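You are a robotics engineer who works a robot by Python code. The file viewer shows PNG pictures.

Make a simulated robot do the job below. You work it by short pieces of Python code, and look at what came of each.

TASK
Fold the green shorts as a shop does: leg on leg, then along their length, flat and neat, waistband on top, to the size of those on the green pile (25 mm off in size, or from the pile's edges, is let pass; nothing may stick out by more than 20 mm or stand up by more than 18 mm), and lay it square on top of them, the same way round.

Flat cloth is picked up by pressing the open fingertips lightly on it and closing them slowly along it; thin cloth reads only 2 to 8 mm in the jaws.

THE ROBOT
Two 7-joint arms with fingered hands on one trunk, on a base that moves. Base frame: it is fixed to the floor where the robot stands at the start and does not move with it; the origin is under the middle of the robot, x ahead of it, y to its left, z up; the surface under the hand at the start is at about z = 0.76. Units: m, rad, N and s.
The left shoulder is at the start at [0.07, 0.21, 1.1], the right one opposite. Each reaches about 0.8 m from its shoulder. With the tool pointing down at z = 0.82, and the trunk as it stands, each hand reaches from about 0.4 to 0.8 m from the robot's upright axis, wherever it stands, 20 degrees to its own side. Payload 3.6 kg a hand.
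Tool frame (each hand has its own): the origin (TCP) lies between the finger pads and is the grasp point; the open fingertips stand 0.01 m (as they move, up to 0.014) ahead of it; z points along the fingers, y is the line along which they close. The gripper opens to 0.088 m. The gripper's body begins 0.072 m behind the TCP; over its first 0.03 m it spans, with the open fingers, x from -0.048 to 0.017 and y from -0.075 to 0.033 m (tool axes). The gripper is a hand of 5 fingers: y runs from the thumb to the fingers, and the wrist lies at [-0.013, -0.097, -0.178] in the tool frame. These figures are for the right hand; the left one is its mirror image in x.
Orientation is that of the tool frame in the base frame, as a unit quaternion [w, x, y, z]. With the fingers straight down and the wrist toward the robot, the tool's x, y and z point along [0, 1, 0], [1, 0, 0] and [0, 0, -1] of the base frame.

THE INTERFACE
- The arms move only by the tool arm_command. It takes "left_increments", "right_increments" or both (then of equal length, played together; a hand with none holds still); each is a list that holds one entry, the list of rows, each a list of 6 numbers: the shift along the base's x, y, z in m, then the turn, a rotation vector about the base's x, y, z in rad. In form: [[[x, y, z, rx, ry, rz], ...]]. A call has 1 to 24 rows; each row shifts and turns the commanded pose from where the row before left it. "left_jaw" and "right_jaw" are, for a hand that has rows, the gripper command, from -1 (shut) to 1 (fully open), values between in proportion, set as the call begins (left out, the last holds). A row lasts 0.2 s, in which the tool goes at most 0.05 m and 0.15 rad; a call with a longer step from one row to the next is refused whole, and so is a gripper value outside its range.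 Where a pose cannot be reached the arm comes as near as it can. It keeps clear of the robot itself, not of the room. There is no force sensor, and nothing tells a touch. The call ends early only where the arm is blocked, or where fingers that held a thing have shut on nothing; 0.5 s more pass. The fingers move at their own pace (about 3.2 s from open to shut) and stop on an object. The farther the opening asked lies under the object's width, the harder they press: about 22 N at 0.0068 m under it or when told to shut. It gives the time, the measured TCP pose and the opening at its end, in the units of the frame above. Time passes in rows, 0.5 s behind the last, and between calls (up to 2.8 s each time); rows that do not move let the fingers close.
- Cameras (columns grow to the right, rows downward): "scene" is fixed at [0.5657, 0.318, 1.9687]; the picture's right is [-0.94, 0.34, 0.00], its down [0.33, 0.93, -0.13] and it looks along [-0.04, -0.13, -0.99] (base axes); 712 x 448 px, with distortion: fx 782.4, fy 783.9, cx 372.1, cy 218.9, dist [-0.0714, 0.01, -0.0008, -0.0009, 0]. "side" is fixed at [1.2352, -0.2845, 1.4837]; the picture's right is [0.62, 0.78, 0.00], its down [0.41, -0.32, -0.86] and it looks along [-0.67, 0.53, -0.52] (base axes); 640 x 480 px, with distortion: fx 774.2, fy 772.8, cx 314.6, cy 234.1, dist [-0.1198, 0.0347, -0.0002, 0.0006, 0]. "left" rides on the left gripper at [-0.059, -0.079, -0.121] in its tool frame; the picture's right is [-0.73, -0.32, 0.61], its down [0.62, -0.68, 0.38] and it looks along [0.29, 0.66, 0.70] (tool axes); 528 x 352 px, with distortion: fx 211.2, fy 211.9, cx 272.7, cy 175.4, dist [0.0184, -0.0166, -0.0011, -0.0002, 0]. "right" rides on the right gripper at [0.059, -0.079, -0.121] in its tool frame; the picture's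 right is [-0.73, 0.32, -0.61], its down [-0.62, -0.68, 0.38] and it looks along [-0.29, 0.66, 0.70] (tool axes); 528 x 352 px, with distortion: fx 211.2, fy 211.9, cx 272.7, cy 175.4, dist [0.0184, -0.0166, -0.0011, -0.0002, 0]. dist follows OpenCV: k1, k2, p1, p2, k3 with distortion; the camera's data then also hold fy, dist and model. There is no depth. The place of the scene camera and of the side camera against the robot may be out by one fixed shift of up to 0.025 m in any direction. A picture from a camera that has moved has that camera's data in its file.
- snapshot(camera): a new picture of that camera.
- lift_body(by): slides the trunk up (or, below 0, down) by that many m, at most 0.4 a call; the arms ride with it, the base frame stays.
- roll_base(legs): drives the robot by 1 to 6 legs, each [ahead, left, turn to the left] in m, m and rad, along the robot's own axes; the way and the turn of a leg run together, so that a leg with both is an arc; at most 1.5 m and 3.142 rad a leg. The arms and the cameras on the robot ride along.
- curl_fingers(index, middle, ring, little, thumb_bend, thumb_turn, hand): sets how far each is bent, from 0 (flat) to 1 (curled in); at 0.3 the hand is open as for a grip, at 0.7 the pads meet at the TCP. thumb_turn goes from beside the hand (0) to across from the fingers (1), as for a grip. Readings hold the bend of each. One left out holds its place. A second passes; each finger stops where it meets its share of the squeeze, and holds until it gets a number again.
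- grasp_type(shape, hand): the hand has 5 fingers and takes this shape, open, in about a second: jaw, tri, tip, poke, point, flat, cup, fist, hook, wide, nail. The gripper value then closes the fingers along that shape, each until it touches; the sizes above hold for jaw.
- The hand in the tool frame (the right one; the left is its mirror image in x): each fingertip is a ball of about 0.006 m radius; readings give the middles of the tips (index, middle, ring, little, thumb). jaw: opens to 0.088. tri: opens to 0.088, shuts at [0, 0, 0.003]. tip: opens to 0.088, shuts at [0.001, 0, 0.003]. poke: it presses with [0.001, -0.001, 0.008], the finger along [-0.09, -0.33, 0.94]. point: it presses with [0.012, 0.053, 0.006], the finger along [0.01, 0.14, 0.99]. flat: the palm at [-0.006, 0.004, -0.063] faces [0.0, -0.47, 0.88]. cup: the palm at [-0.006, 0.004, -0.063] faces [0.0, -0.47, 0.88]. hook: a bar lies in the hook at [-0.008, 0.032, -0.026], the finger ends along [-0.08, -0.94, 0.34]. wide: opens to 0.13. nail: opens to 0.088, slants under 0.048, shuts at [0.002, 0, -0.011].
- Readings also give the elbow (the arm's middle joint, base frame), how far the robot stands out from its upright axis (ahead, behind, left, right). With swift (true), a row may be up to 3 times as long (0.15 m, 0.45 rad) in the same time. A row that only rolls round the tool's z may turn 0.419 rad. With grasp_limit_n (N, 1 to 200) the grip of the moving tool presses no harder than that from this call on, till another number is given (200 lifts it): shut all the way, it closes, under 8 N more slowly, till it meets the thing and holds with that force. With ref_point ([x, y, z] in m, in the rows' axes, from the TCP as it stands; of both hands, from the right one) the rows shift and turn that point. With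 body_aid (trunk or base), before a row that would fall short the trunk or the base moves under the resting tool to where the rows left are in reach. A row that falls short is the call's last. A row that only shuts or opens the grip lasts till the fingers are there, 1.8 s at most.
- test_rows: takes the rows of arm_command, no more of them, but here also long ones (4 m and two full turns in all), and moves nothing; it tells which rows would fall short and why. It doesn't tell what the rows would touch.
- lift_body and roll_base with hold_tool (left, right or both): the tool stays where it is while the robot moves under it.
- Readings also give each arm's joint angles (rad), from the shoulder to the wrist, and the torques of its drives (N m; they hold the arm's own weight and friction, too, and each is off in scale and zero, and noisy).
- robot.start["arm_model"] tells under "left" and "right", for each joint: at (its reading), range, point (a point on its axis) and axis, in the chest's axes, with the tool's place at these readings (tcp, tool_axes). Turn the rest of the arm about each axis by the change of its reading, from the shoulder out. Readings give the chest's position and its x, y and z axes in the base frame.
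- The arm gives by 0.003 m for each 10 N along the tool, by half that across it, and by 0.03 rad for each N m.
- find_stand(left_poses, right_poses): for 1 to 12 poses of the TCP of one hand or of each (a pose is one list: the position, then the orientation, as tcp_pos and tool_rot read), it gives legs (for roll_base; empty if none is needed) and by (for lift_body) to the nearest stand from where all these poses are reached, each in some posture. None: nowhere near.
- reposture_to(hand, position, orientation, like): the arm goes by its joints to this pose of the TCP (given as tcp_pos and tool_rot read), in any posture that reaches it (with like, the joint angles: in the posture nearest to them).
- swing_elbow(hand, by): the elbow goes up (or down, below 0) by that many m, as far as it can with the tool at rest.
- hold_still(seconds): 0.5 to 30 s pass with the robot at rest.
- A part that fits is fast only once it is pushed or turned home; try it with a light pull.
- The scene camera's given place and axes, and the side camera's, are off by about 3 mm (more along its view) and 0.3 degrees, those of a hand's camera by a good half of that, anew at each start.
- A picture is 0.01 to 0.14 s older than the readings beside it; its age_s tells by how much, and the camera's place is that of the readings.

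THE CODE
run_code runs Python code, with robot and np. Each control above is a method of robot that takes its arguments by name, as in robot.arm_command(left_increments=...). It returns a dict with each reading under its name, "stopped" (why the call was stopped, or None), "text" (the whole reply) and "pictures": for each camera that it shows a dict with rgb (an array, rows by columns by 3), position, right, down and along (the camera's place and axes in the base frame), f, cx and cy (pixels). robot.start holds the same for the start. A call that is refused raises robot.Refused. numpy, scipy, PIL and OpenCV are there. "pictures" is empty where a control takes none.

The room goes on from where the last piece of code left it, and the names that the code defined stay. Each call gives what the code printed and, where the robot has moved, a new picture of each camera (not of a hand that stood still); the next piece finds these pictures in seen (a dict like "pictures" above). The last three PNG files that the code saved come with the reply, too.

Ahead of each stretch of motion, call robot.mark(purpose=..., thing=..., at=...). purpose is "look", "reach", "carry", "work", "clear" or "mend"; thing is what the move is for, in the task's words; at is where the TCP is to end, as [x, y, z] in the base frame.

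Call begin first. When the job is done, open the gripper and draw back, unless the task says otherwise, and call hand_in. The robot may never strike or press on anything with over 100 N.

Request:
begin()

```text
The code runs in /workdir/runs/start0.
clock: 0.0
left_tcp_pos: [0.4001, 0.427, 1.039]
left_tool_rot: [0.002, 0.706, 0.708, -0.002]
left_finger_gap: 0.0876
left_shape: jaw
left_bend: [0.3, 0.3, 0.3, 0.3, 0.3, 0.97]
left_fingertips: [[-0.0053, 0.0488, 0.0021], [0.009, 0.0505, 0.003], [0.0228, 0.0505, -0.0003], [0.0357, 0.0482, -0.0164], [0.0001, -0.0506, 0.0008]]
left_joint angles: [-1.066, 1.401, 1.543, 2.114, 1.504, -1.414, 0.382]
left_joint torques: [3.84, 5.7, 6.13, -0.47, -0.15, 0.39, 0.02]
left_elbow: [0.051, 0.518, 1.089]
right_tcp_pos: [0.5594, 0.0249, 1.0443]
right_tool_rot: [-0.002, 0.706, 0.708, 0.001]
right_finger_gap: 0.0876
right_shape: jaw
right_bend: [0.3, 0.3, 0.3, 0.3, 0.3, 0.97]
right_fingertips: [[0.0056, 0.0492, 0.0016], [-0.0091, 0.0498, 0.0031], [-0.0221, 0.0513, -0.0005], [-0.0356, 0.0476, -0.0156], [-0.0001, -0.0499, 0.0009]]
right_joint angles: [2.154, 0.218, -1.929, 1.569, -1.634, 1.197, -1.766]
right_joint torques: [19.66, 1.48, 6.05, -3.35, -0.81, -0.13, -0.09]
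right_elbow: [0.331, -0.25, 1.26]
trunk travel left (down, up): [-0.636, 0.304]
robot x, y, heading: [0.0033, 0.0001, -0.002]
stands out: [0.62, 0.27, 0.58, 0.32]
chest position: [0.0025, 0.0018, 1.1001]
chest axes: [[1.0, 0.0, -0.0022], [0.0, 1.0, -0.0016], [0.0022, 0.0016, 1.0]]
at 0 s; pictures: scene, right, left, side
```

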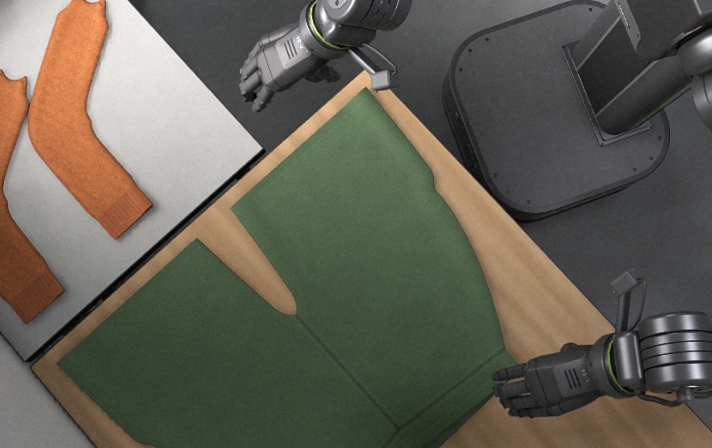

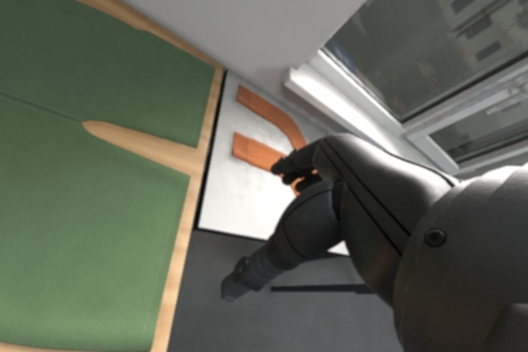

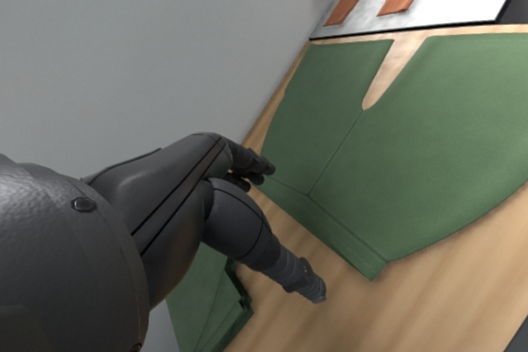

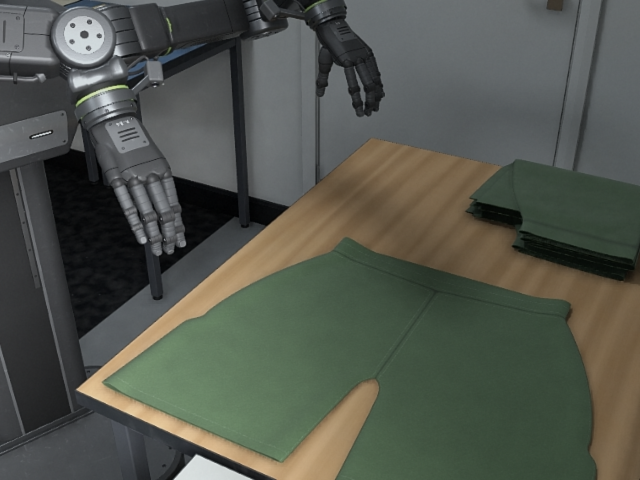

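```python
import numpy as np, cv2
from PIL import Image
S=robot.start
print(S.keys())
for k,p in S['pictures'].items():
    print(k,{a:(b if a!='rgb' else b.shape) for a,b in p.items()})
print(S['arm_model'])
for k in ['scene','side','left']:
    im=S['pictures'][k]['rgb']
    Image.fromarray(im).resize((im.shape[1]*2,im.shape[0]*2),Image.LANCZOS).save(f'{k}_0.png')
```

```text
dict_keys(['stopped', 'text', 'clock', 'left_tcp_pos', 'left_tool_rot', 'left_finger_gap', 'left_shape', 'left_bend', 'left_fingertips', 'left_joint angles', 'left_joint torques', 'left_elbow', 'right_tcp_pos', 'right_tool_rot', 'right_finger_gap', 'right_shape', 'right_bend', 'right_fingertips', 'right_joint angles', 'right_joint torques', 'right_elbow', 'trunk travel left (down, up)', 'robot x, y, heading', 'stands out', 'chest position', 'chest axes', 'pictures', 'arm_model'])
scene {'position': array([0.5657, 0.318 , 1.9687]), 'right': array([-0.9418,  0.3361,  0.    ]), 'down': array([ 0.3331,  0.9334, -0.1338]), 'along': array([-0.045, -0.126, -0.991]), 'f': 782.4, 'cx': 372.1, 'cy': 218.9, 'fy': 783.9, 'dist': array([-0.0714,  0.01  , -0.0008, -0.0009,  0.    ]), 'model': 'radial', 'age_s': 0.033, 'rgb': (448, 712, 3)}
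right {'position': array([0.4799, 0.0832, 1.1654]), 'right': array([ 0.3264, -0.7264,  0.6048]), 'down': array([-0.6802, -0.6247, -0.3834]), 'along': array([ 0.6563, -0.2862, -0.6981]), 'f': 211.2, 'cx': 272.7, 'cy': 175.4, 'fy': 211.9, 'dist': array([ 0.0184, -0.0166, -0.0011, -0.0002,  0.    ]), 'model': 'radial', 'age_s': 0.05, 'rgb': (352, 528, 3)}
left {'position': array([0.3203, 0.3687, 1.1596]), 'right': array([-0.3196, -0.7307, -0.6031]), 'down': array([-0.6842,  0.6184, -0.3866]), 'along': array([ 0.6556,  0.2891, -0.6977]), 'f': 211.2, 'cx': 272.7, 'cy': 175.4, 'fy': 211.9, 'dist': array([ 0.0184, -0.0166, -0.0011, -0.0002,  0.    ]), 'model': 'radial', 'age_s': 0.024, 'rgb': (352, 528, 3)}
side {'position': array([ 1.2352, -0.2845,  1.4837]), 'right': array([0.6198, 0.7848, 0.    ]), 'down': array([ 0.4067, -0.3212, -0.8553]), 'along': array([-0.6712,  0.5301, -0.5182]), 'f': 774.2, 'cx': 314.6, 'cy': 234.1, 'fy': 772.8, 'dist': array([-0.1198,  0.0347, -0.0002,  0.0006,  0.    ]), 'model': 'radial', 'age_s': 0.022, 'rgb': (480, 640, 3)}
{'left': {'at': [-1.06587, 1.40237, 1.54287, 2.11307, 1.505, -1.41389, 0.38258], 'range': [[-1.15192, 2.96706], [-0.40143, 2.56563], [-2.56563, 2.56563], [0.03491, 2.51327], [-2.86234, 2.86234], [-1.41372, 1.41372], [-3.00197, 3.00197]], 'point': [[0.0676, 0.1406, 0.0005], [0.0676, 0.2085, 0.0006], [0.0541, 0.2992, -0.0067], [0.0481, 0.5158, -0.0106], [0.1344, 0.5088, 0.0343], [0.2978, 0.4364, 0.1196], [0.3311, 0.4364, 0.0758]], 'axis': [[0.0, -1.0, -0.0016], [0.4857, 0.0014, -0.8741], [0.1466, -0.986, 0.0798], [0.4614, -0.0033, -0.8872], [-0.8251, 0.3659, -0.4305], [-0.295, -0.9289, -0.2241], [-0.6048, 0.0, 0.7964]], 'slides': [False, False, False, False, False, False, False], 'tcp': [0.3954, 0.4237, -0.0579], 'tool_axes': [[-0.0025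, 1.0, -0.0019], [1.0, 0.0025, 0.0038], [0.0038, -0.0019, -1.0]]}, 'right': {'at': [2.15391, 0.21817, -1.92807, 1.56818, -1.63433, 1.1966, -1.76697], 'range': [[-1.15192, 2.96706], [-0.40143, 2.56563], [-2.56563, 2.56563], [0.03491, 2.51327], [-2.86234, 2.86234], [-1.41372, 1.41372], [-3.00197, 3.00197]], 'point': [[0.0676, -0.1441, 0.0001], [0.0676, -0.2121, 0.0], [0.1425, -0.2321, 0.0496], [0.3278, -0.2521, 0.1601], [0.3854, -0.1733, 0.1594], [0.4575, 0.0078, 0.1244], [0.4907, 0.0081, 0.0805]], 'axis': [[0.0, -1.0, -0.0016], [0.5524, 0.0014, -0.8336], [0.8138, -0.2174, 0.539], [-0.4544, 0.34, 0.8233], [0.3643, 0.9144, -0.1766], [-0.7824, 0.1977, -0.5906], [0.6034, 0.0054, -0.7974]], 'slides': [False, False, False, False, False, False, False], 'tcp': [0.5547, 0.0215, -0.0532], 'tool_axes': [[-0.001, 1.0, 0.006], [1.0, 0.001, 0.002], [0.002, 0.006, -1.0]]}}
at 0 s; pictures: scene_0.png, side_0.png, left_0.png
```

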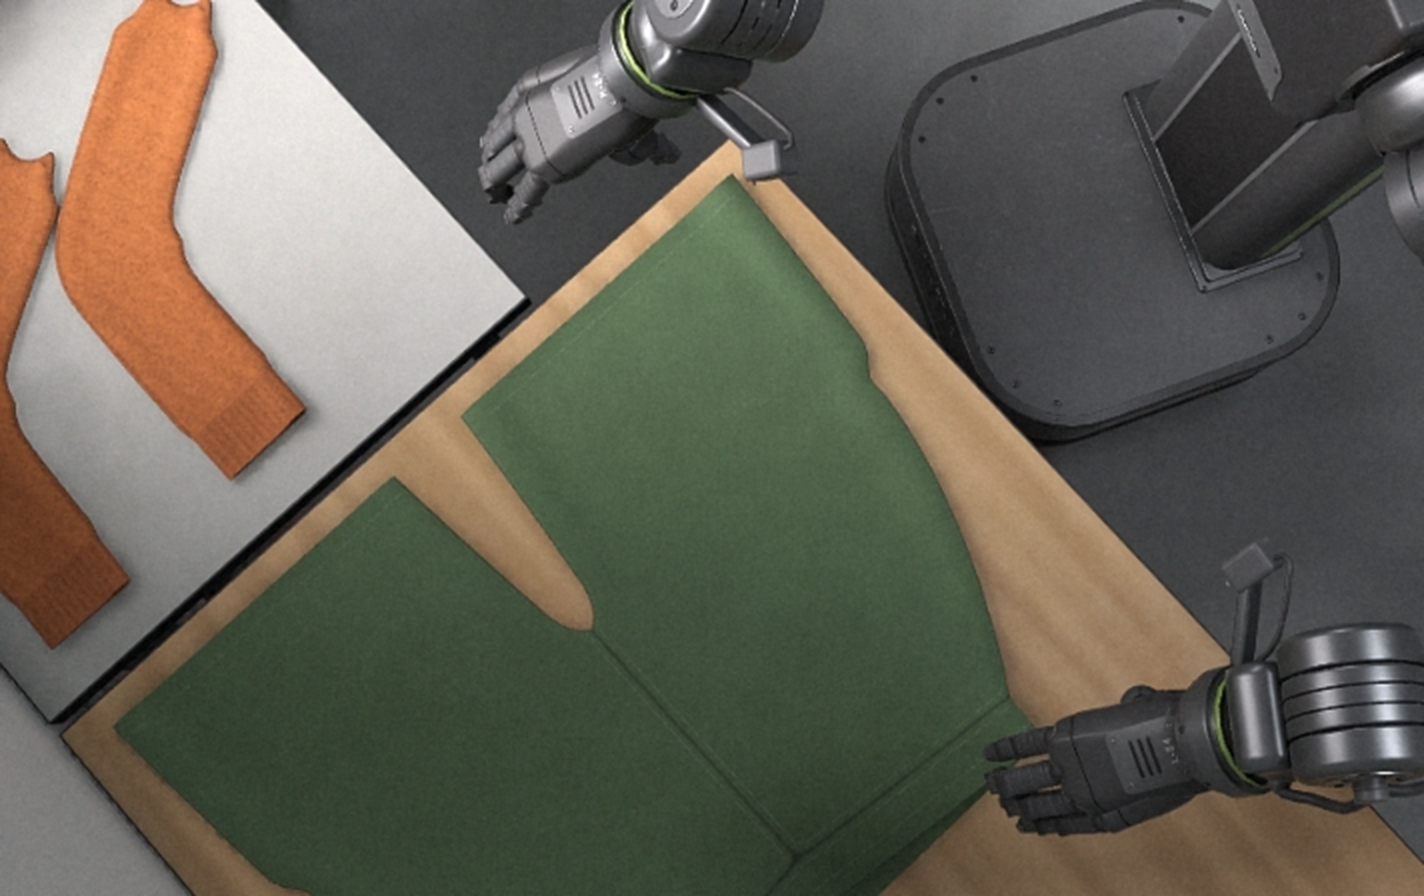

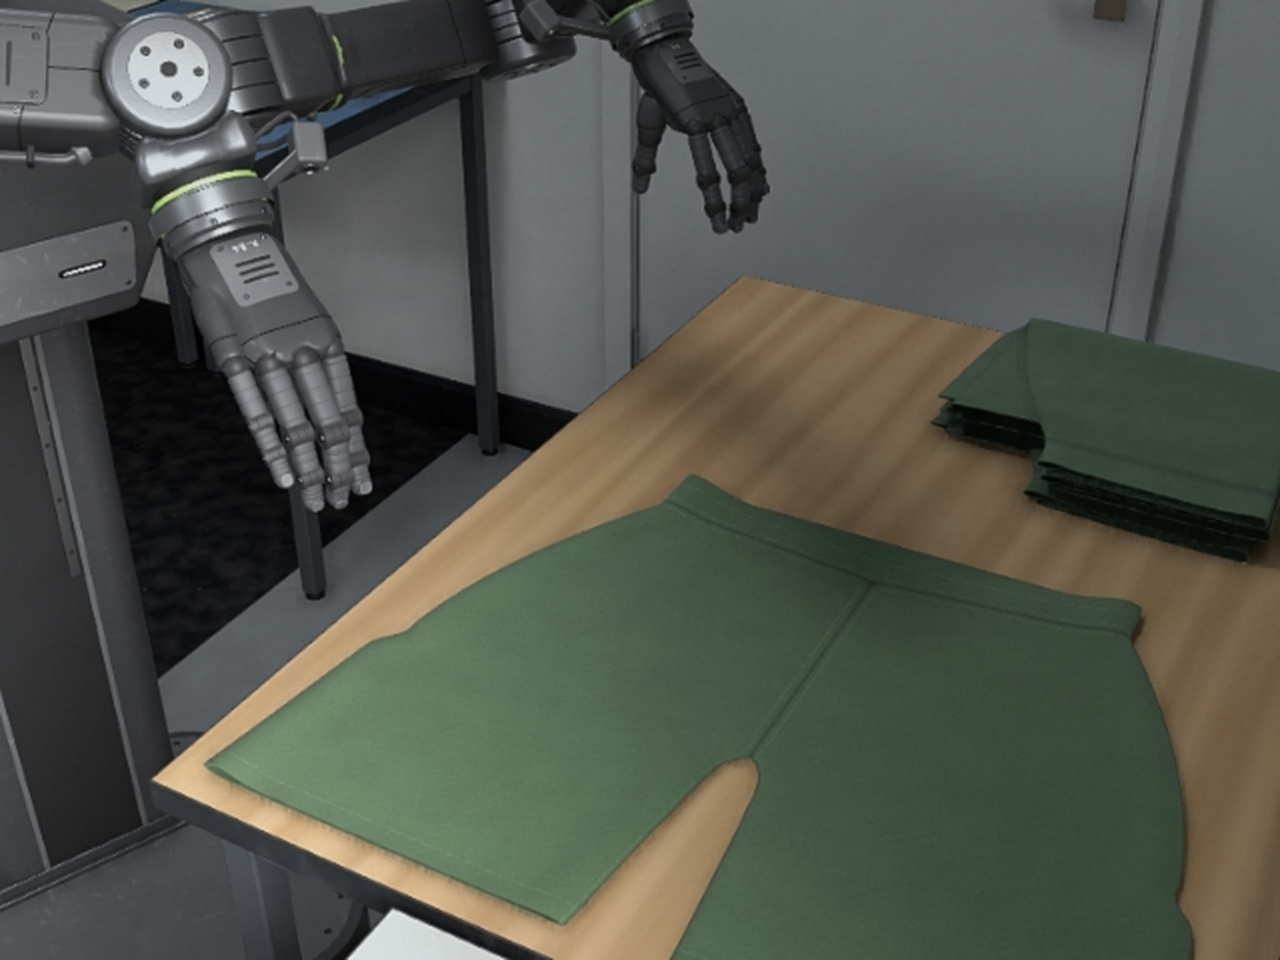

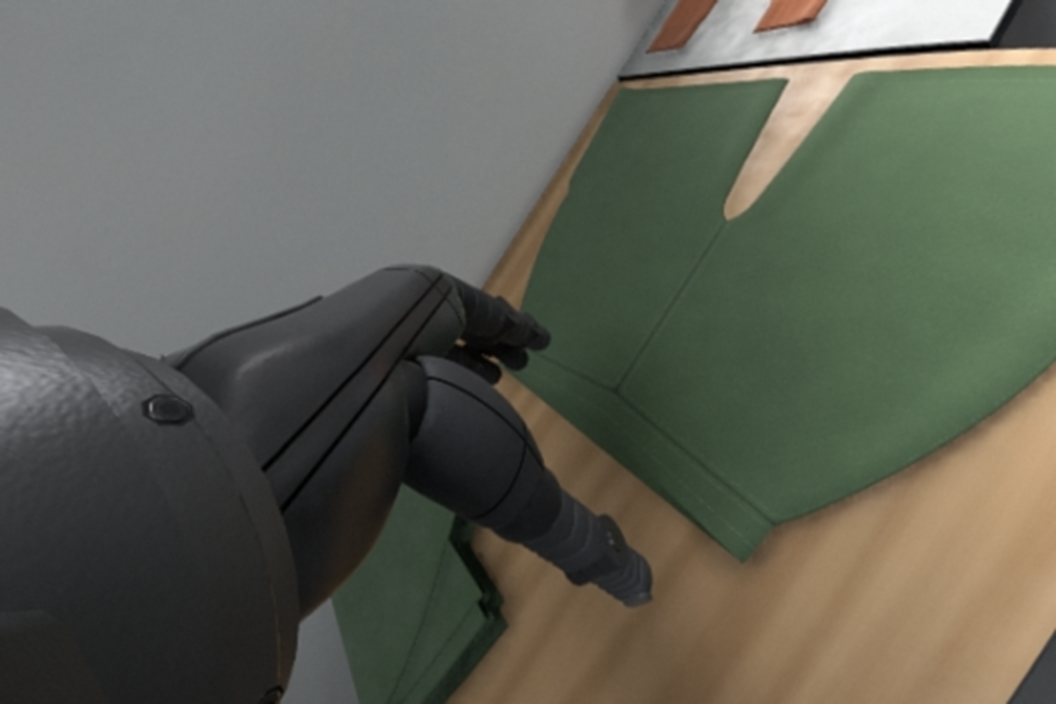

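```python
def proj(p,P):
    P=np.asarray(P,float); d=P-p['position']
    z=d@p['along']; x=(d@p['right'])/z; y=(d@p['down'])/z
    k1,k2,p1,p2,k3=p['dist']; r2=x*x+y*y
    rad=1+k1*r2+k2*r2**2+k3*r2**3
    xd=x*rad+2*p1*x*y+p2*(r2+2*x*x); yd=y*rad+p1*(r2+2*y*y)+2*p2*x*y
    u=p['f']*xd+p['cx']; v=p['fy']*yd+p['cy']
    bad=(z<=0.01)|(r2>3.0)
    u=np.where(bad,-1e4,u); v=np.where(bad,-1e4,v)
    return np.stack([u,v],-1)
def ray(p,uv):
    K=np.array([[p['f'],0,p['cx']],[0,p['fy'],p['cy']],[0,0,1]])
    n=cv2.undistortPointsIter(np.array([[uv]],float),K,np.array(p['dist']),None,None,(3,100,1e-9))[0,0]
    d=n[0]*p['right']+n[1]*p['down']+p['along']
    return d/np.linalg.norm(d)
def hit(p,uv,z):
    d=ray(p,uv); t=(z-p['position'][2])/d[2]
    return p['position']+t*d
def tri(obs):
    A=np.zeros((3,3));b=np.zeros(3)
    for p,uv in obs:
        d=ray(p,uv);M=np.eye(3)-np.outer(d,d);A+=M;b+=M@p['position']
    X=np.linalg.solve(A,b)
    return X,[np.round(proj(p,X)-np.array(uv),1) for p,uv in obs]
P0=S['pictures']
sc,sd,lf,rt=P0['scene'],P0['side'],P0['left'],P0['right']
pts={'crotch':[(sc,(296.5,315)),(sd,(375.5,378)),(lf,(363,109.5)),(rt,(82,123))],
'near hem inner':[(sc,(231,207.5)),(sd,(282,462)),(lf,(427,36.5)),(rt,(190,176))],
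'near hem outer':[(sc,(367,87.5)),(sd,(102.5,382))],
'far hem inner':[(sc,(197,238.5)),(lf,(394,39.5)),(rt,(197,148))],
'far hem outer':[(sc,(57,364)),(lf,(310,44)),(rt,(215,68))],
'waist T':[(sc,(397.5,429)),(sd,(436,291)),(lf,(308.5,195))],
'table corner':[(sc,(365,70)),(sd,(76,390))],
'waist seam near':[(sc,(503,348)),(sd,(333,250)),(lf,(387,262))],
}
for k,o in pts.items():
    X,r=tri(o); print(k,np.round(X,4),r)
    print('   ',[np.round(hit(p,uv,0.765)[:2],3) for p,uv in o])
```

```text
crotch [0.6649 0.2674 0.7703] [array([3. , 0.1]), array([-2.1,  4. ]), array([-0.3, -1.4]), array([-1.6, -3.1])]
    [array([0.67 , 0.266]), array([0.657, 0.279]), array([0.666, 0.268]), array([0.665, 0.265])]
near hem inner [0.7062 0.0809 0.7704] [array([4.4, 2.2]), array([-1.6,  3.1]), array([ 0.1, -1.8]), array([ 1.3, -1.2])]
    [array([0.712, 0.074]), array([0.699, 0.088]), array([0.708, 0.08 ]), array([0.705, 0.081])]
near hem outer [ 0.4504 -0.0296  0.7825] [array([-0.2,  0.9]), array([-1.1, -0.2])]
    [array([ 0.448, -0.036]), array([ 0.432, -0.022])]
far hem inner [0.777  0.1054 0.7591] [array([1.6, 2.1]), array([ 0.3, -0.1]), array([1.7, 0.3])]
    [array([0.777, 0.103]), array([0.771, 0.11 ]), array([0.77 , 0.108])]
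far hem outer [1.0403 0.2161 0.7591] [array([2.9, 0.8]), array([-0.4,  1.1]), array([2.5, 0.2])]
    [array([1.042, 0.214]), array([1.033, 0.215]), array([1.024, 0.218])]
waist T [0.5763 0.4763 0.7742] [array([ 3.5, -1.7]), array([-1.4,  3.1]), array([-3.3, -1.3])]
    [array([0.582, 0.478]), array([0.563, 0.494]), array([0.574, 0.474])]
table corner [ 0.4417 -0.0616  0.7786] [array([ 0.2, -1.1]), array([1.3, 0.2])]
    [array([ 0.441, -0.064]), array([ 0.425, -0.058])]
waist seam near [0.3897 0.4181 0.7845] [array([ 1.9, -0.1]), array([-2.1,  1. ]), array([-3.6, -1.9])]
    [array([0.39 , 0.419]), array([0.366, 0.443]), array([0.389, 0.418])]
at 0 s; pictures: none, as the robot has not moved
```

```python
from scipy.spatial.transform import Rotation as Rot
def Rq(q): return Rot.from_quat([q[1],q[2],q[3],q[0]]).as_matrix()
def tips(r,h):
    return np.array(r[h+'_tcp_pos'])+np.array(r[h+'_fingertips'])@Rq(r[h+'_tool_rot']).T
def crop(p,box,s,marks=[],name=None):
    x0,y0,x1,y1=box
    im=cv2.resize(p['rgb'][y0:y1,x0:x1],None,fx=s,fy=s,interpolation=cv2.INTER_CUBIC)
    im=np.ascontiguousarray(im)
    for m in marks:
        cv2.circle(im,(int((m[0]-x0+.5)*s),int((m[1]-y0+.5)*s)),3,(255,0,0),-1)
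    if name: Image.fromarray(im).save(name)
    return im
def gam(im,g=0.6): return (255*(im/255.)**g).astype(np.uint8)
a=crop(sd,(120,200,220,280),7,proj(sd,tips(S,'right')))
b=crop(sd,(300,50,400,130),7,proj(sd,tips(S,'left')))
c=crop(sc,(225,45,325,125),7,proj(sc,tips(S,'right')))
d=crop(sc,(480,340,580,420),7,proj(sc,tips(S,'left')))
Image.fromarray(gam(np.vstack([np.hstack([a,b]),np.hstack([c,d])]))).save('tips.png')
for h in ['right','left']:
    print(h,np.round(proj(sd,tips(S,h)),1).tolist(),np.round(proj(sc,tips(S,h)),1).tolist())
Image.fromarray(gam(crop(sd,(450,140,640,300),7),0.55)).save('pile.png')
Image.fromarray(gam(crop(lf,(150,230,290,352),8),0.55)).save('pile2.png')
```

```text
right [[181.3, 254.0], [169.6, 260.2], [159.0, 262.2], [144.0, 252.9], [133.4, 218.4]] [[259.8, 112.1], [255.7, 101.6], [250.7, 91.5], [248.1, 76.6], [334.8, 80.9]]
left [[360.2, 122.3], [368.2, 120.9], [375.2, 116.6], [381.1, 104.1], [320.6, 101.1]] [[495.2, 374.5], [498.0, 386.5], [502.6, 397.9], [510.8, 409.3], [575.2, 349.5]]
at 0 s; pictures: tips.png, pile.png, pile2.png
```

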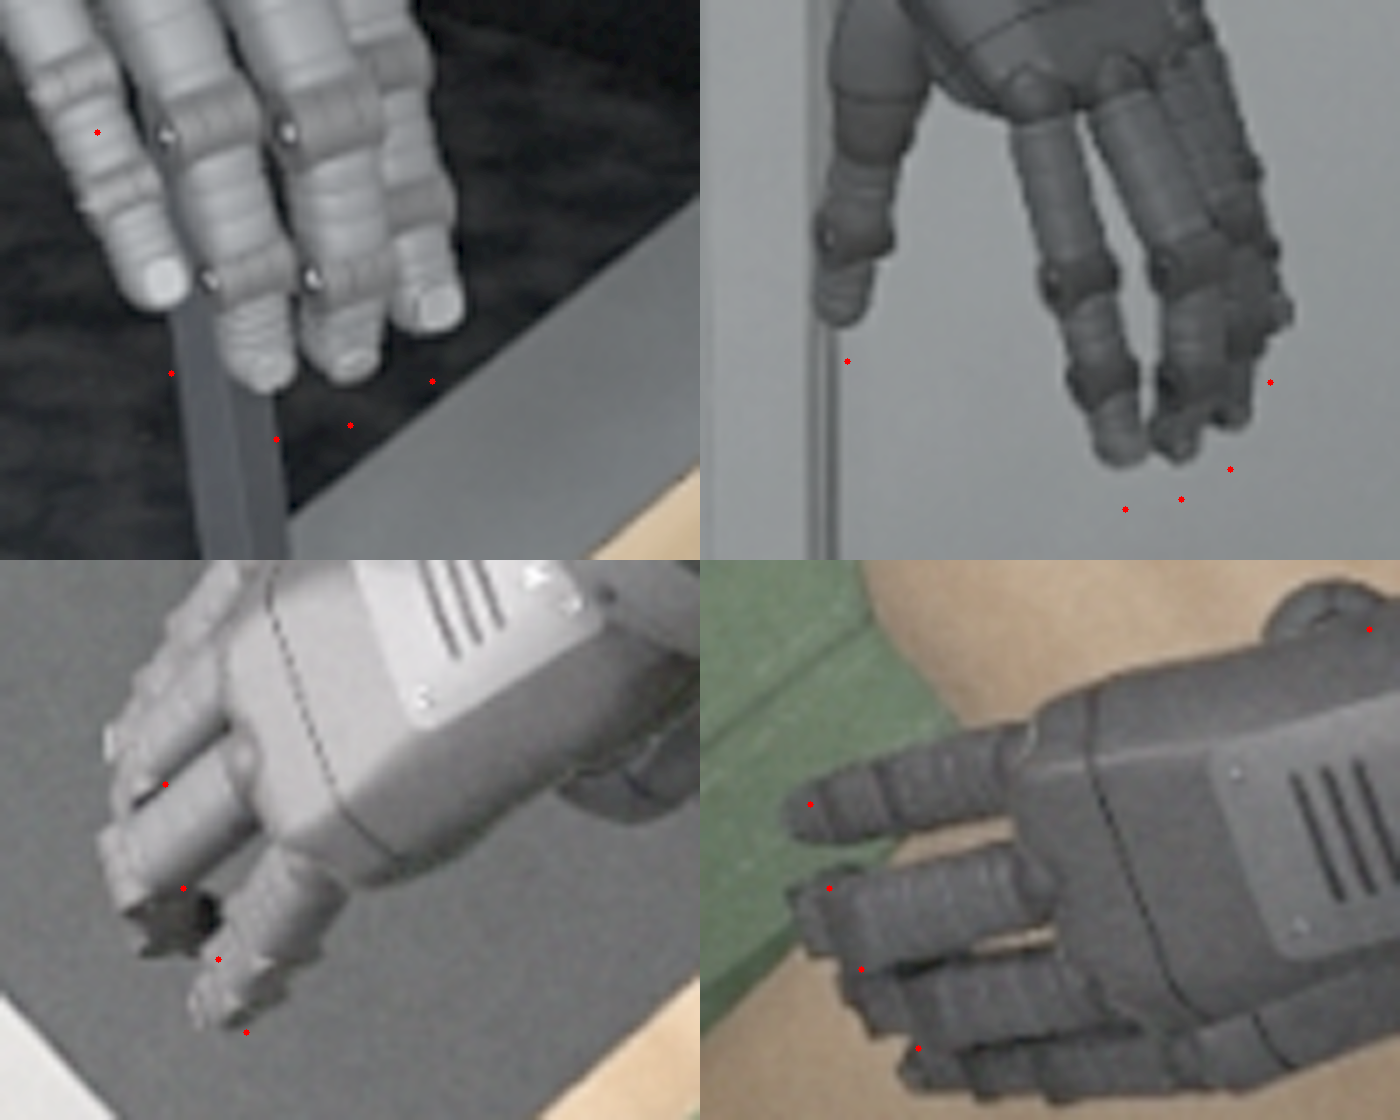

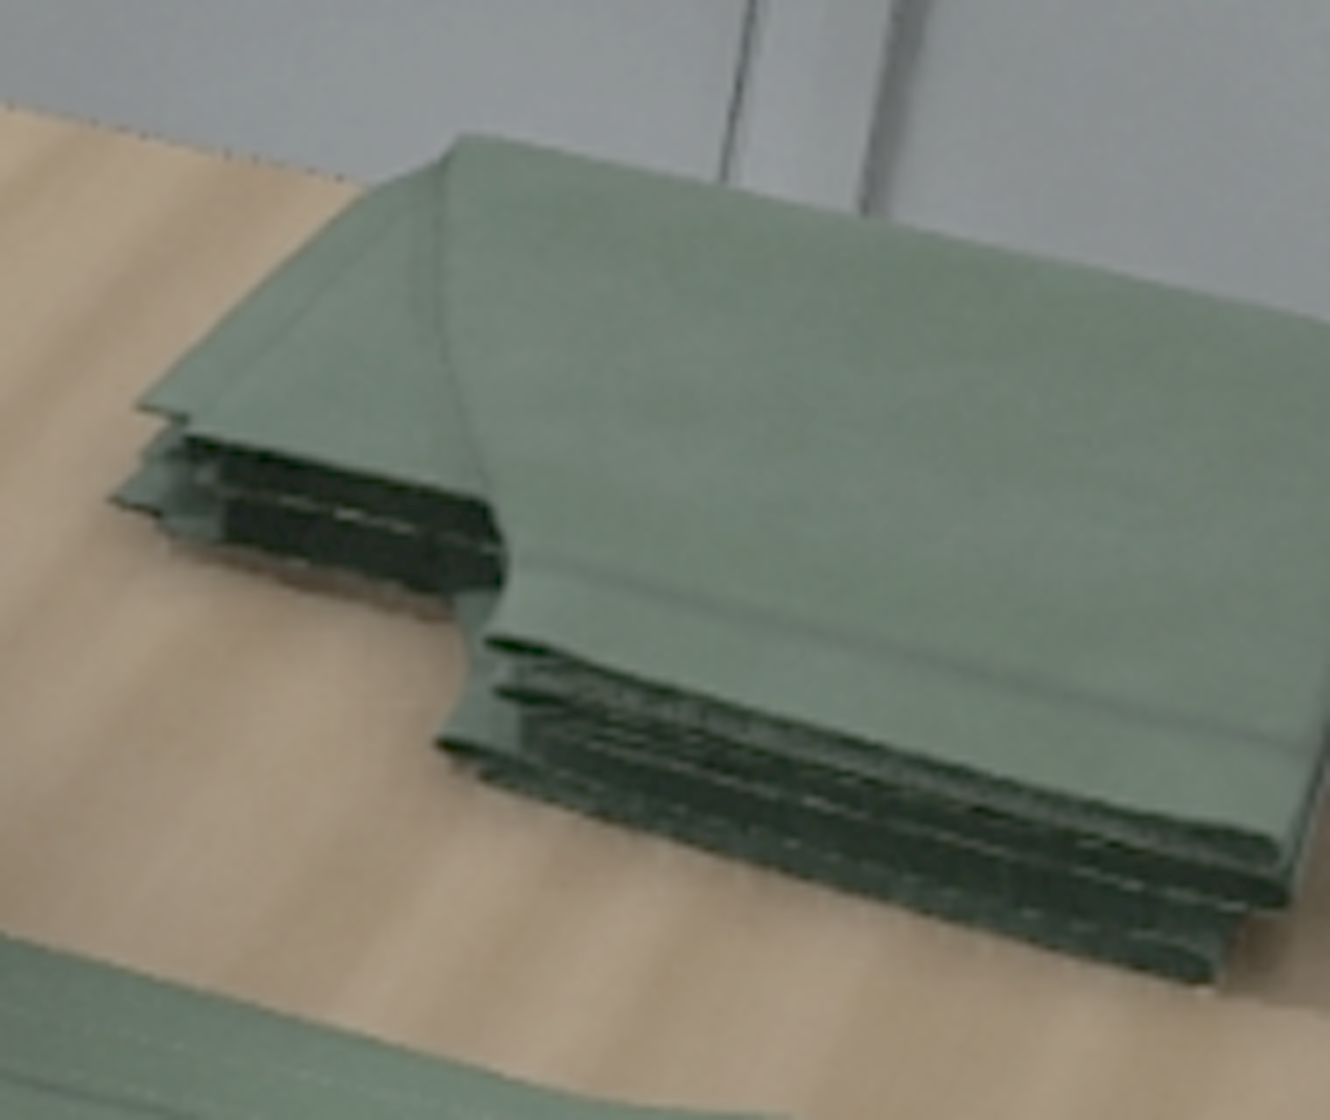

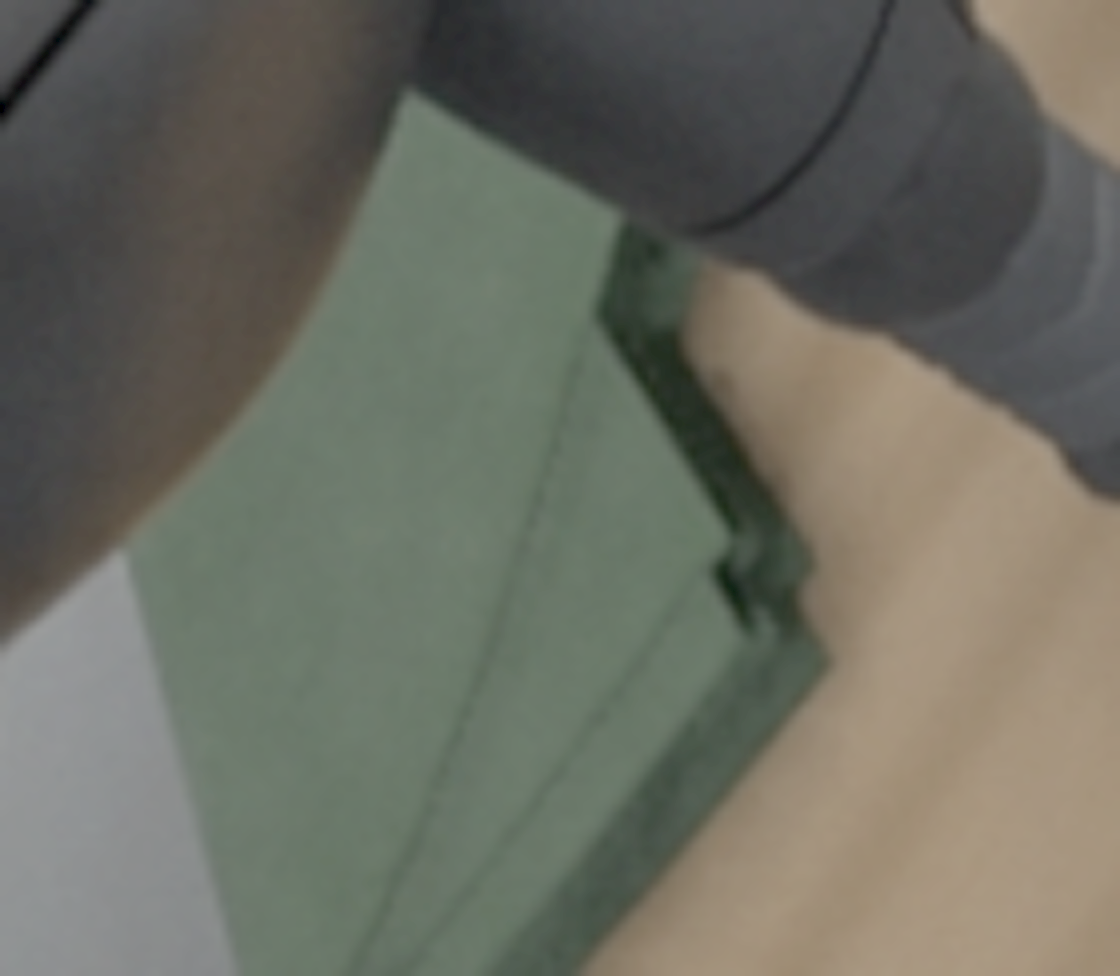

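```python
from scipy.optimize import least_squares
import copy
known=[]
tr,tl=tips(S,'right'),tips(S,'left')
for X,uv in [(tr[0],(181.2,242.8)),(tr[1],(168.8,250.2)),(tr[2],(157.4,251.6)),(tr[3],(142.6,239.9)),(tl[0],(359.5,113.1)),(tl[1],(367.4,112.4)),(tl[4],(319.9,93.1))]:
    known.append(('side',X,uv))
known+= [('scene',tr[0],(256.2,107.8)),('scene',tl[0],(495,376))]
nm={id(sc):'scene',id(sd):'side',id(lf):'left',id(rt):'right'}
def adj(p,dp,dr):
    q=dict(p); R=Rot.from_rotvec(dr).as_matrix()
    q['position']=p['position']+dp
    for a in ['right','down','along']: q[a]=R@p[a]
    return q
names=list(pts)
cams=['scene','side','left','right']
def mk(x):
    sh=x[:3]; C={}
    for i,c in enumerate(cams):
        v=x[3+6*i:9+6*i]
        C[c]=adj(P0[c],v[:3]+(sh if i<2 else 0),v[3:])
    return C
def res(x):
    C=mk(x); r=[x[:3]/0.015]
    for i in range(4):
        s=1 if i<2 else 0.6
        r+=[x[3+6*i:6+6*i]/(0.002*s),x[6+6*i:9+6*i]/(0.0035*s)]
    Xs=x[27:].reshape(-1,3)
    for k,X in zip(names,Xs):
        for p,uv in pts[k]:
            r.append((proj(C[nm[id(p)]],X)-uv)/0.8)
    for c,X,uv in known: r.append((proj(C[c],X)-uv)/1.3)
    return np.concatenate(r)
x0=np.concatenate([np.zeros(27)]+[tri(pts[k])[0] for k in names])
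o=least_squares(res,x0)
print(np.round(o.x[:3],4)); print(np.round(o.x[3:27].reshape(4,6),4)); print(o.cost)
for k,X in zip(names,o.x[27:].reshape(-1,3)): print(k,np.round(X,4))
CAL=o.x.copy()
def fix(p,name):
    if name in('scene','side'):
        i=cams.index(name); v=CAL[3+6*i:9+6*i]
        return adj(p,v[:3]+CAL[:3],v[3:])
    return p
```

```text
[-0.0006  0.0005 -0.0146]
[[-0.0001  0.0002 -0.0003  0.0007  0.0022  0.003 ]
 [ 0.0001 -0.0001  0.     -0.0021  0.0014 -0.001 ]
 [ 0.0005  0.0007  0.0003  0.0012 -0.0002 -0.0008]
 [ 0.0001  0.0001  0.001   0.0006 -0.0013 -0.0005]]
19.442241908261604
crotch [0.6666 0.2675 0.7635]
near hem inner [0.7082 0.0804 0.7639]
near hem outer [ 0.4481 -0.0289  0.7669]
far hem inner [0.7727 0.1082 0.7634]
far hem outer [1.0323 0.2181 0.7648]
waist T [0.5773 0.477  0.7646]
table corner [ 0.4392 -0.0613  0.7632]
waist seam near [0.3891 0.4191 0.7705]
at 0 s; pictures: none, as the robot has not moved
```

```python
scf,sdf=fix(sc,'scene'),fix(sd,'side')
ZT=0.760
c0=hit(scf,(365,70),ZT); c1=hit(scf,(711,432),ZT); c2=hit(scf,(30.5,367),ZT)
c3=hit(sdf,(371,138.5),ZT); c0b=hit(sdf,(76,390),ZT)
print(c0,c0b,c1,c2,c3)
for a,b in[(c0,c1),(c0,c2),(c0b,c3)]:
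    d=b-a; print(np.degrees(np.arctan2(d[1],d[0])),np.linalg.norm(d))
TH=np.radians(25.0)
def setframe(th):
    global U,V,TH
    TH=th; U=np.array([np.cos(th),np.sin(th),0]); V=np.array([-np.sin(th),np.cos(th),0])
setframe(TH)
def W(u,v,z): return u*U+v*V+np.array([0,0,z])
def T(P): P=np.asarray(P); return np.array([P@U,P@V,P[2]])
def ortho(p,z,box=(0.3,1.1,-0.3,0.9),s=1000,grid=0.05,g=0.7):
    u0,u1,v0,v1=box
    us=np.arange(u1,u0,-1/s); vs=np.arange(v1,v0,-1/s)
    UU,VV=np.meshgrid(us,vs,indexing='ij')
    P=UU[...,None]*U+VV[...,None]*V+np.array([0,0,z])
    m=proj(p,P).astype(np.float32)
    im=cv2.remap(p['rgb'],m[...,0],m[...,1],cv2.INTER_CUBIC)
    im=gam(im,g)
    if grid:
        ov=im.copy()
        for u in np.arange(np.ceil(u0/grid)*grid,u1,grid):
            y=int(round((u1-u)*s)); cv2.line(ov,(0,y),(im.shape[1],y),(255,255,255),1)
        for v in np.arange(np.ceil(v0/grid)*grid,v1,grid):
            x=int(round((v1-v)*s)); cv2.line(ov,(x,0),(x,im.shape[0]),(255,255,255),1)
        im=cv2.addWeighted(ov,0.25,im,0.75,0)
        for u in np.arange(np.ceil(u0/grid)*grid,u1,grid):
            cv2.putText(im,f'{u:.2f}',(0,int(round((u1-u)*s))),0,0.4,(255,255,0),1)
        for v in np.arange(np.ceil(v0/grid)*grid,v1,grid):
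            cv2.putText(im,f'{v:.2f}',(int(round((v1-v)*s))-14,12),0,0.38,(255,255,0),1)
    return im
def sv(im,n): Image.fromarray(im).save(n)
sv(ortho(scf,0.764),'o_sc.png'); sv(ortho(sdf,0.764),'o_sd.png'); sv(ortho(lf,0.764),'o_lf.png')
```

```text
[ 0.44016448 -0.06006514  0.76      ] [ 0.43384828 -0.06157955  0.76      ] [0.13260108 0.64569497 0.76      ] [1.07487322 0.20886257 0.76      ] [0.07220073 0.79363582 0.76      ]
113.5471048960284 0.7698652974470882
22.96249742060014 0.6893310511374648
112.92219326630259 0.9285377028042694
at 0 s; pictures: o_sc.png, o_sd.png, o_lf.png
```

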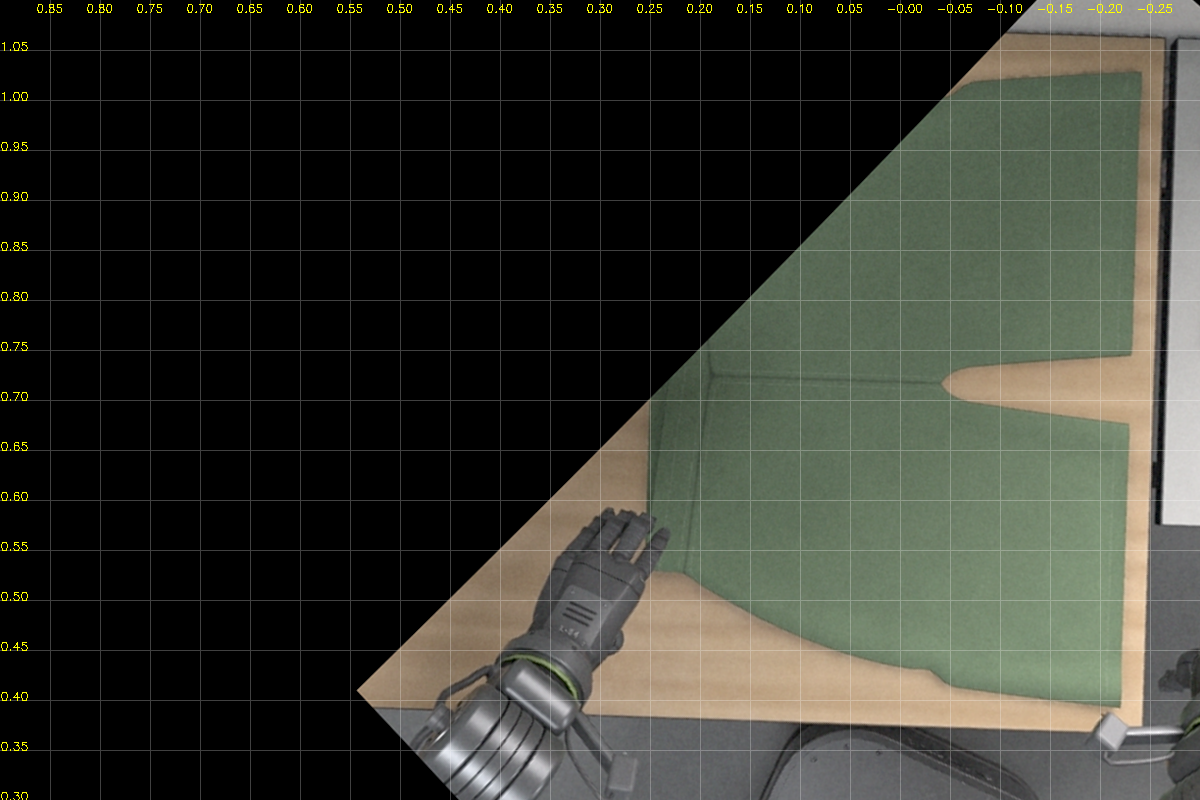

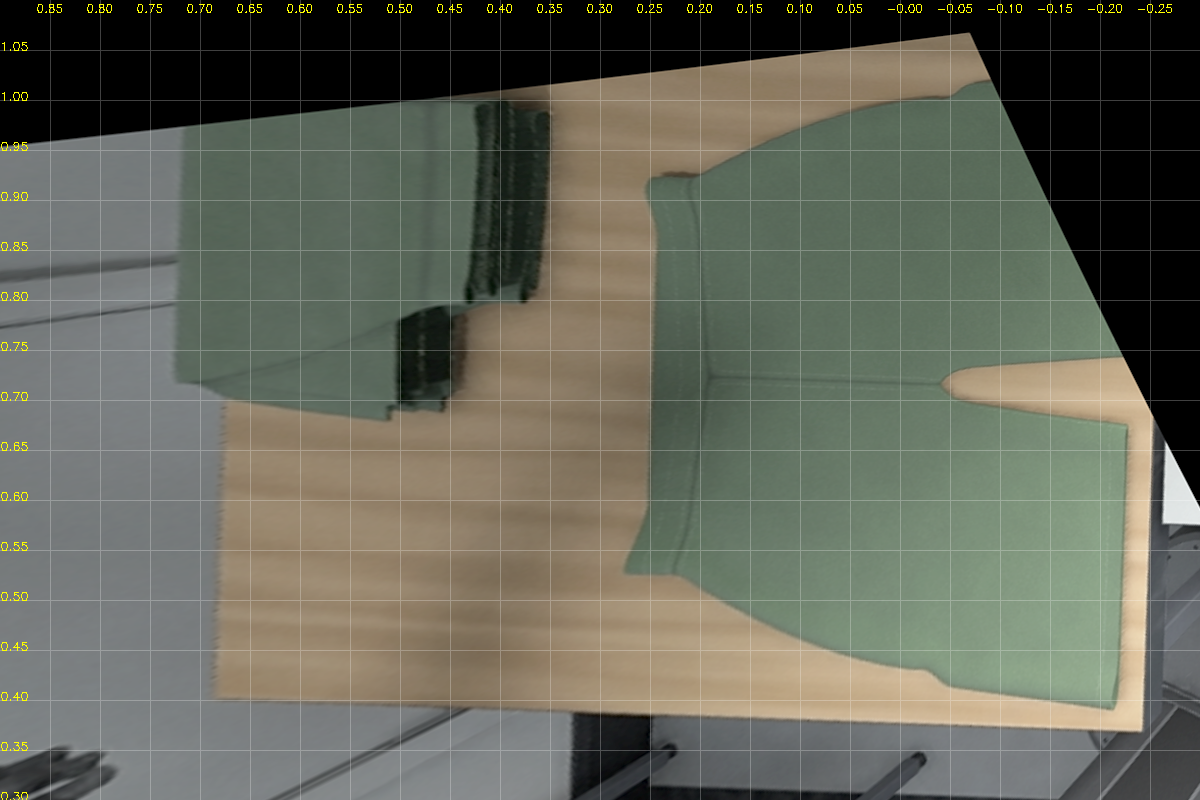

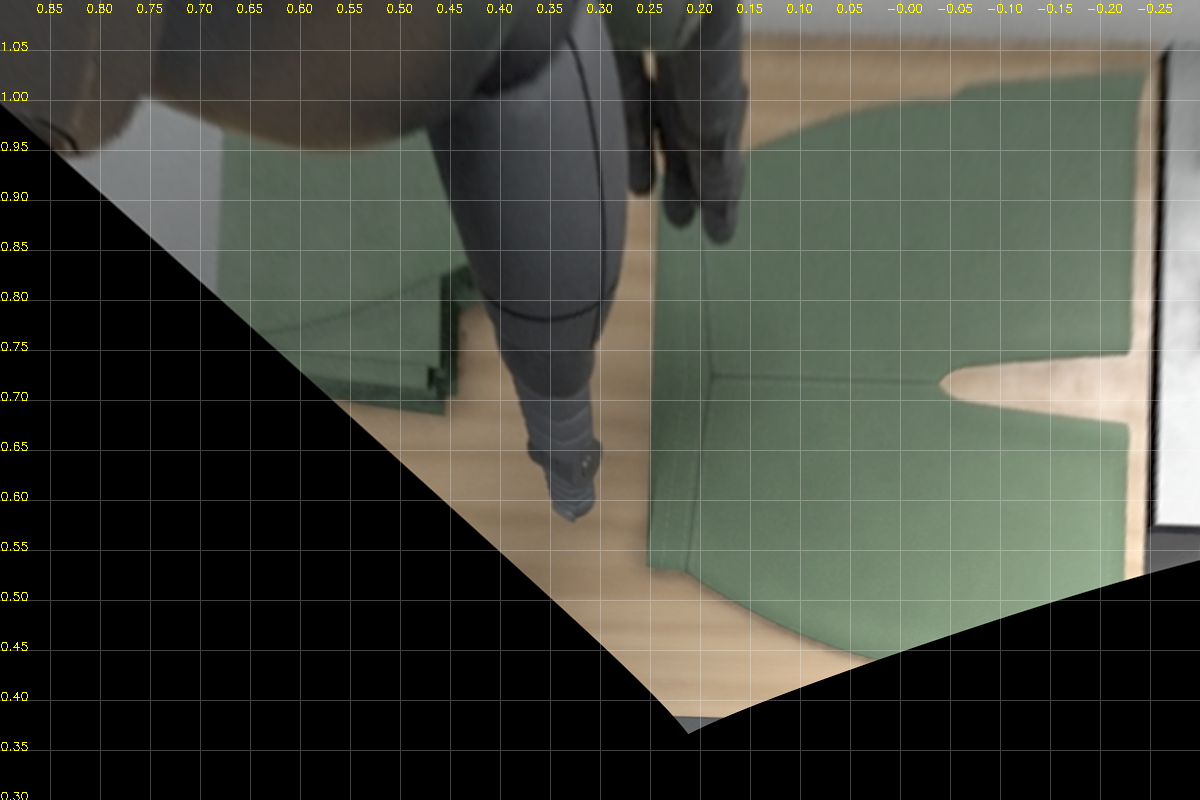

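```python
import time
setframe(np.radians(23.2))
for z in [0.1,0.15,0.2,0.25,0.3]:
    print(z,[np.round(hit(scf,uv,z)[:2],3).tolist() for uv in [(556,105),(563,47),(601,145),(650,128),(459,70),(468,163),(530,208),(660,150),(490,37),(590,8)]])
# pile top features
pp={'top hem corner outer':[(sdf,(450+138/7-.5,140+405/7-.5)),(lf,(150+750/8-.5,230+630/8-.5))],
'hem corner 2':[(sdf,(450+188/7-.5,140+433/7-.5)),(lf,(150+733/8-.5,230+540/8-.5))],
'low hem corner':[(sdf,(450+108/7-.5,140+499/7-.5)),(lf,(150+830/8-.5,230+660/8-.5))],
'cross':[(sdf,(450+492/7-.5,140+497/7-.5)),(lf,(150+597/8-.5,230+312/8-.5))]}
for k,ob in pp.items():
    X,r=tri(ob); print(k,np.round(T(X),4),r)
sv(ortho(sdf,0.795,box=(0.6,1.1,0.25,0.8),s=2000,g=0.5),'o_sd.png')
sv(gam(crop(sd,(0,80,260,480),3),0.5),'rob.png')
sv(ortho(scf,0.764,box=(0.3,1.1,-0.5,0.5),s=1300),'o_sc.png')
```

```text
0.1 [[-0.042, -0.031], [-0.113, -0.163], [-0.11, 0.099], [-0.241, 0.1], [0.153, -0.193], [0.213, 0.033], [0.111, 0.186], [-0.244, 0.159], [0.05, -0.247], [-0.216, -0.236]]
0.15 [[-0.026, -0.022], [-0.095, -0.15], [-0.092, 0.105], [-0.22, 0.105], [0.164, -0.179], [0.223, 0.041], [0.123, 0.189], [-0.222, 0.163], [0.064, -0.232], [-0.195, -0.221]]
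0.2 [[-0.009, -0.012], [-0.077, -0.137], [-0.073, 0.111], [-0.198, 0.111], [0.175, -0.165], [0.232, 0.048], [0.135, 0.193], [-0.2, 0.167], [0.078, -0.217], [-0.174, -0.206]]
0.25 [[0.007, -0.003], [-0.058, -0.124], [-0.055, 0.117], [-0.176, 0.117], [0.186, -0.151], [0.242, 0.056], [0.148, 0.196], [-0.178, 0.172], [0.092, -0.201], [-0.153, -0.191]]
0.3 [[0.024, 0.007], [-0.04, -0.111], [-0.037, 0.123], [-0.154, 0.123], [0.197, -0.138], [0.251, 0.064], [0.16, 0.2], [-0.157, 0.176], [0.105, -0.186], [-0.132, -0.176]]
top hem corner outer [0.6789 0.4737 0.7949] [array([-0.8,  0.8]), array([-1.1,  0. ])]
hem corner 2 [0.6963 0.4631 0.7967] [array([-0.6,  0.6]), array([-0.8,  0. ])]
low hem corner [0.6729 0.4789 0.7634] [array([-0.4,  0.4]), array([-0.5, -0. ])]
cross [0.777  0.4607 0.8005] [array([-0.6,  0.7]), array([-0.7,  0. ])]
at 0 s; pictures: o_sd.png, rob.png, o_sc.png
```

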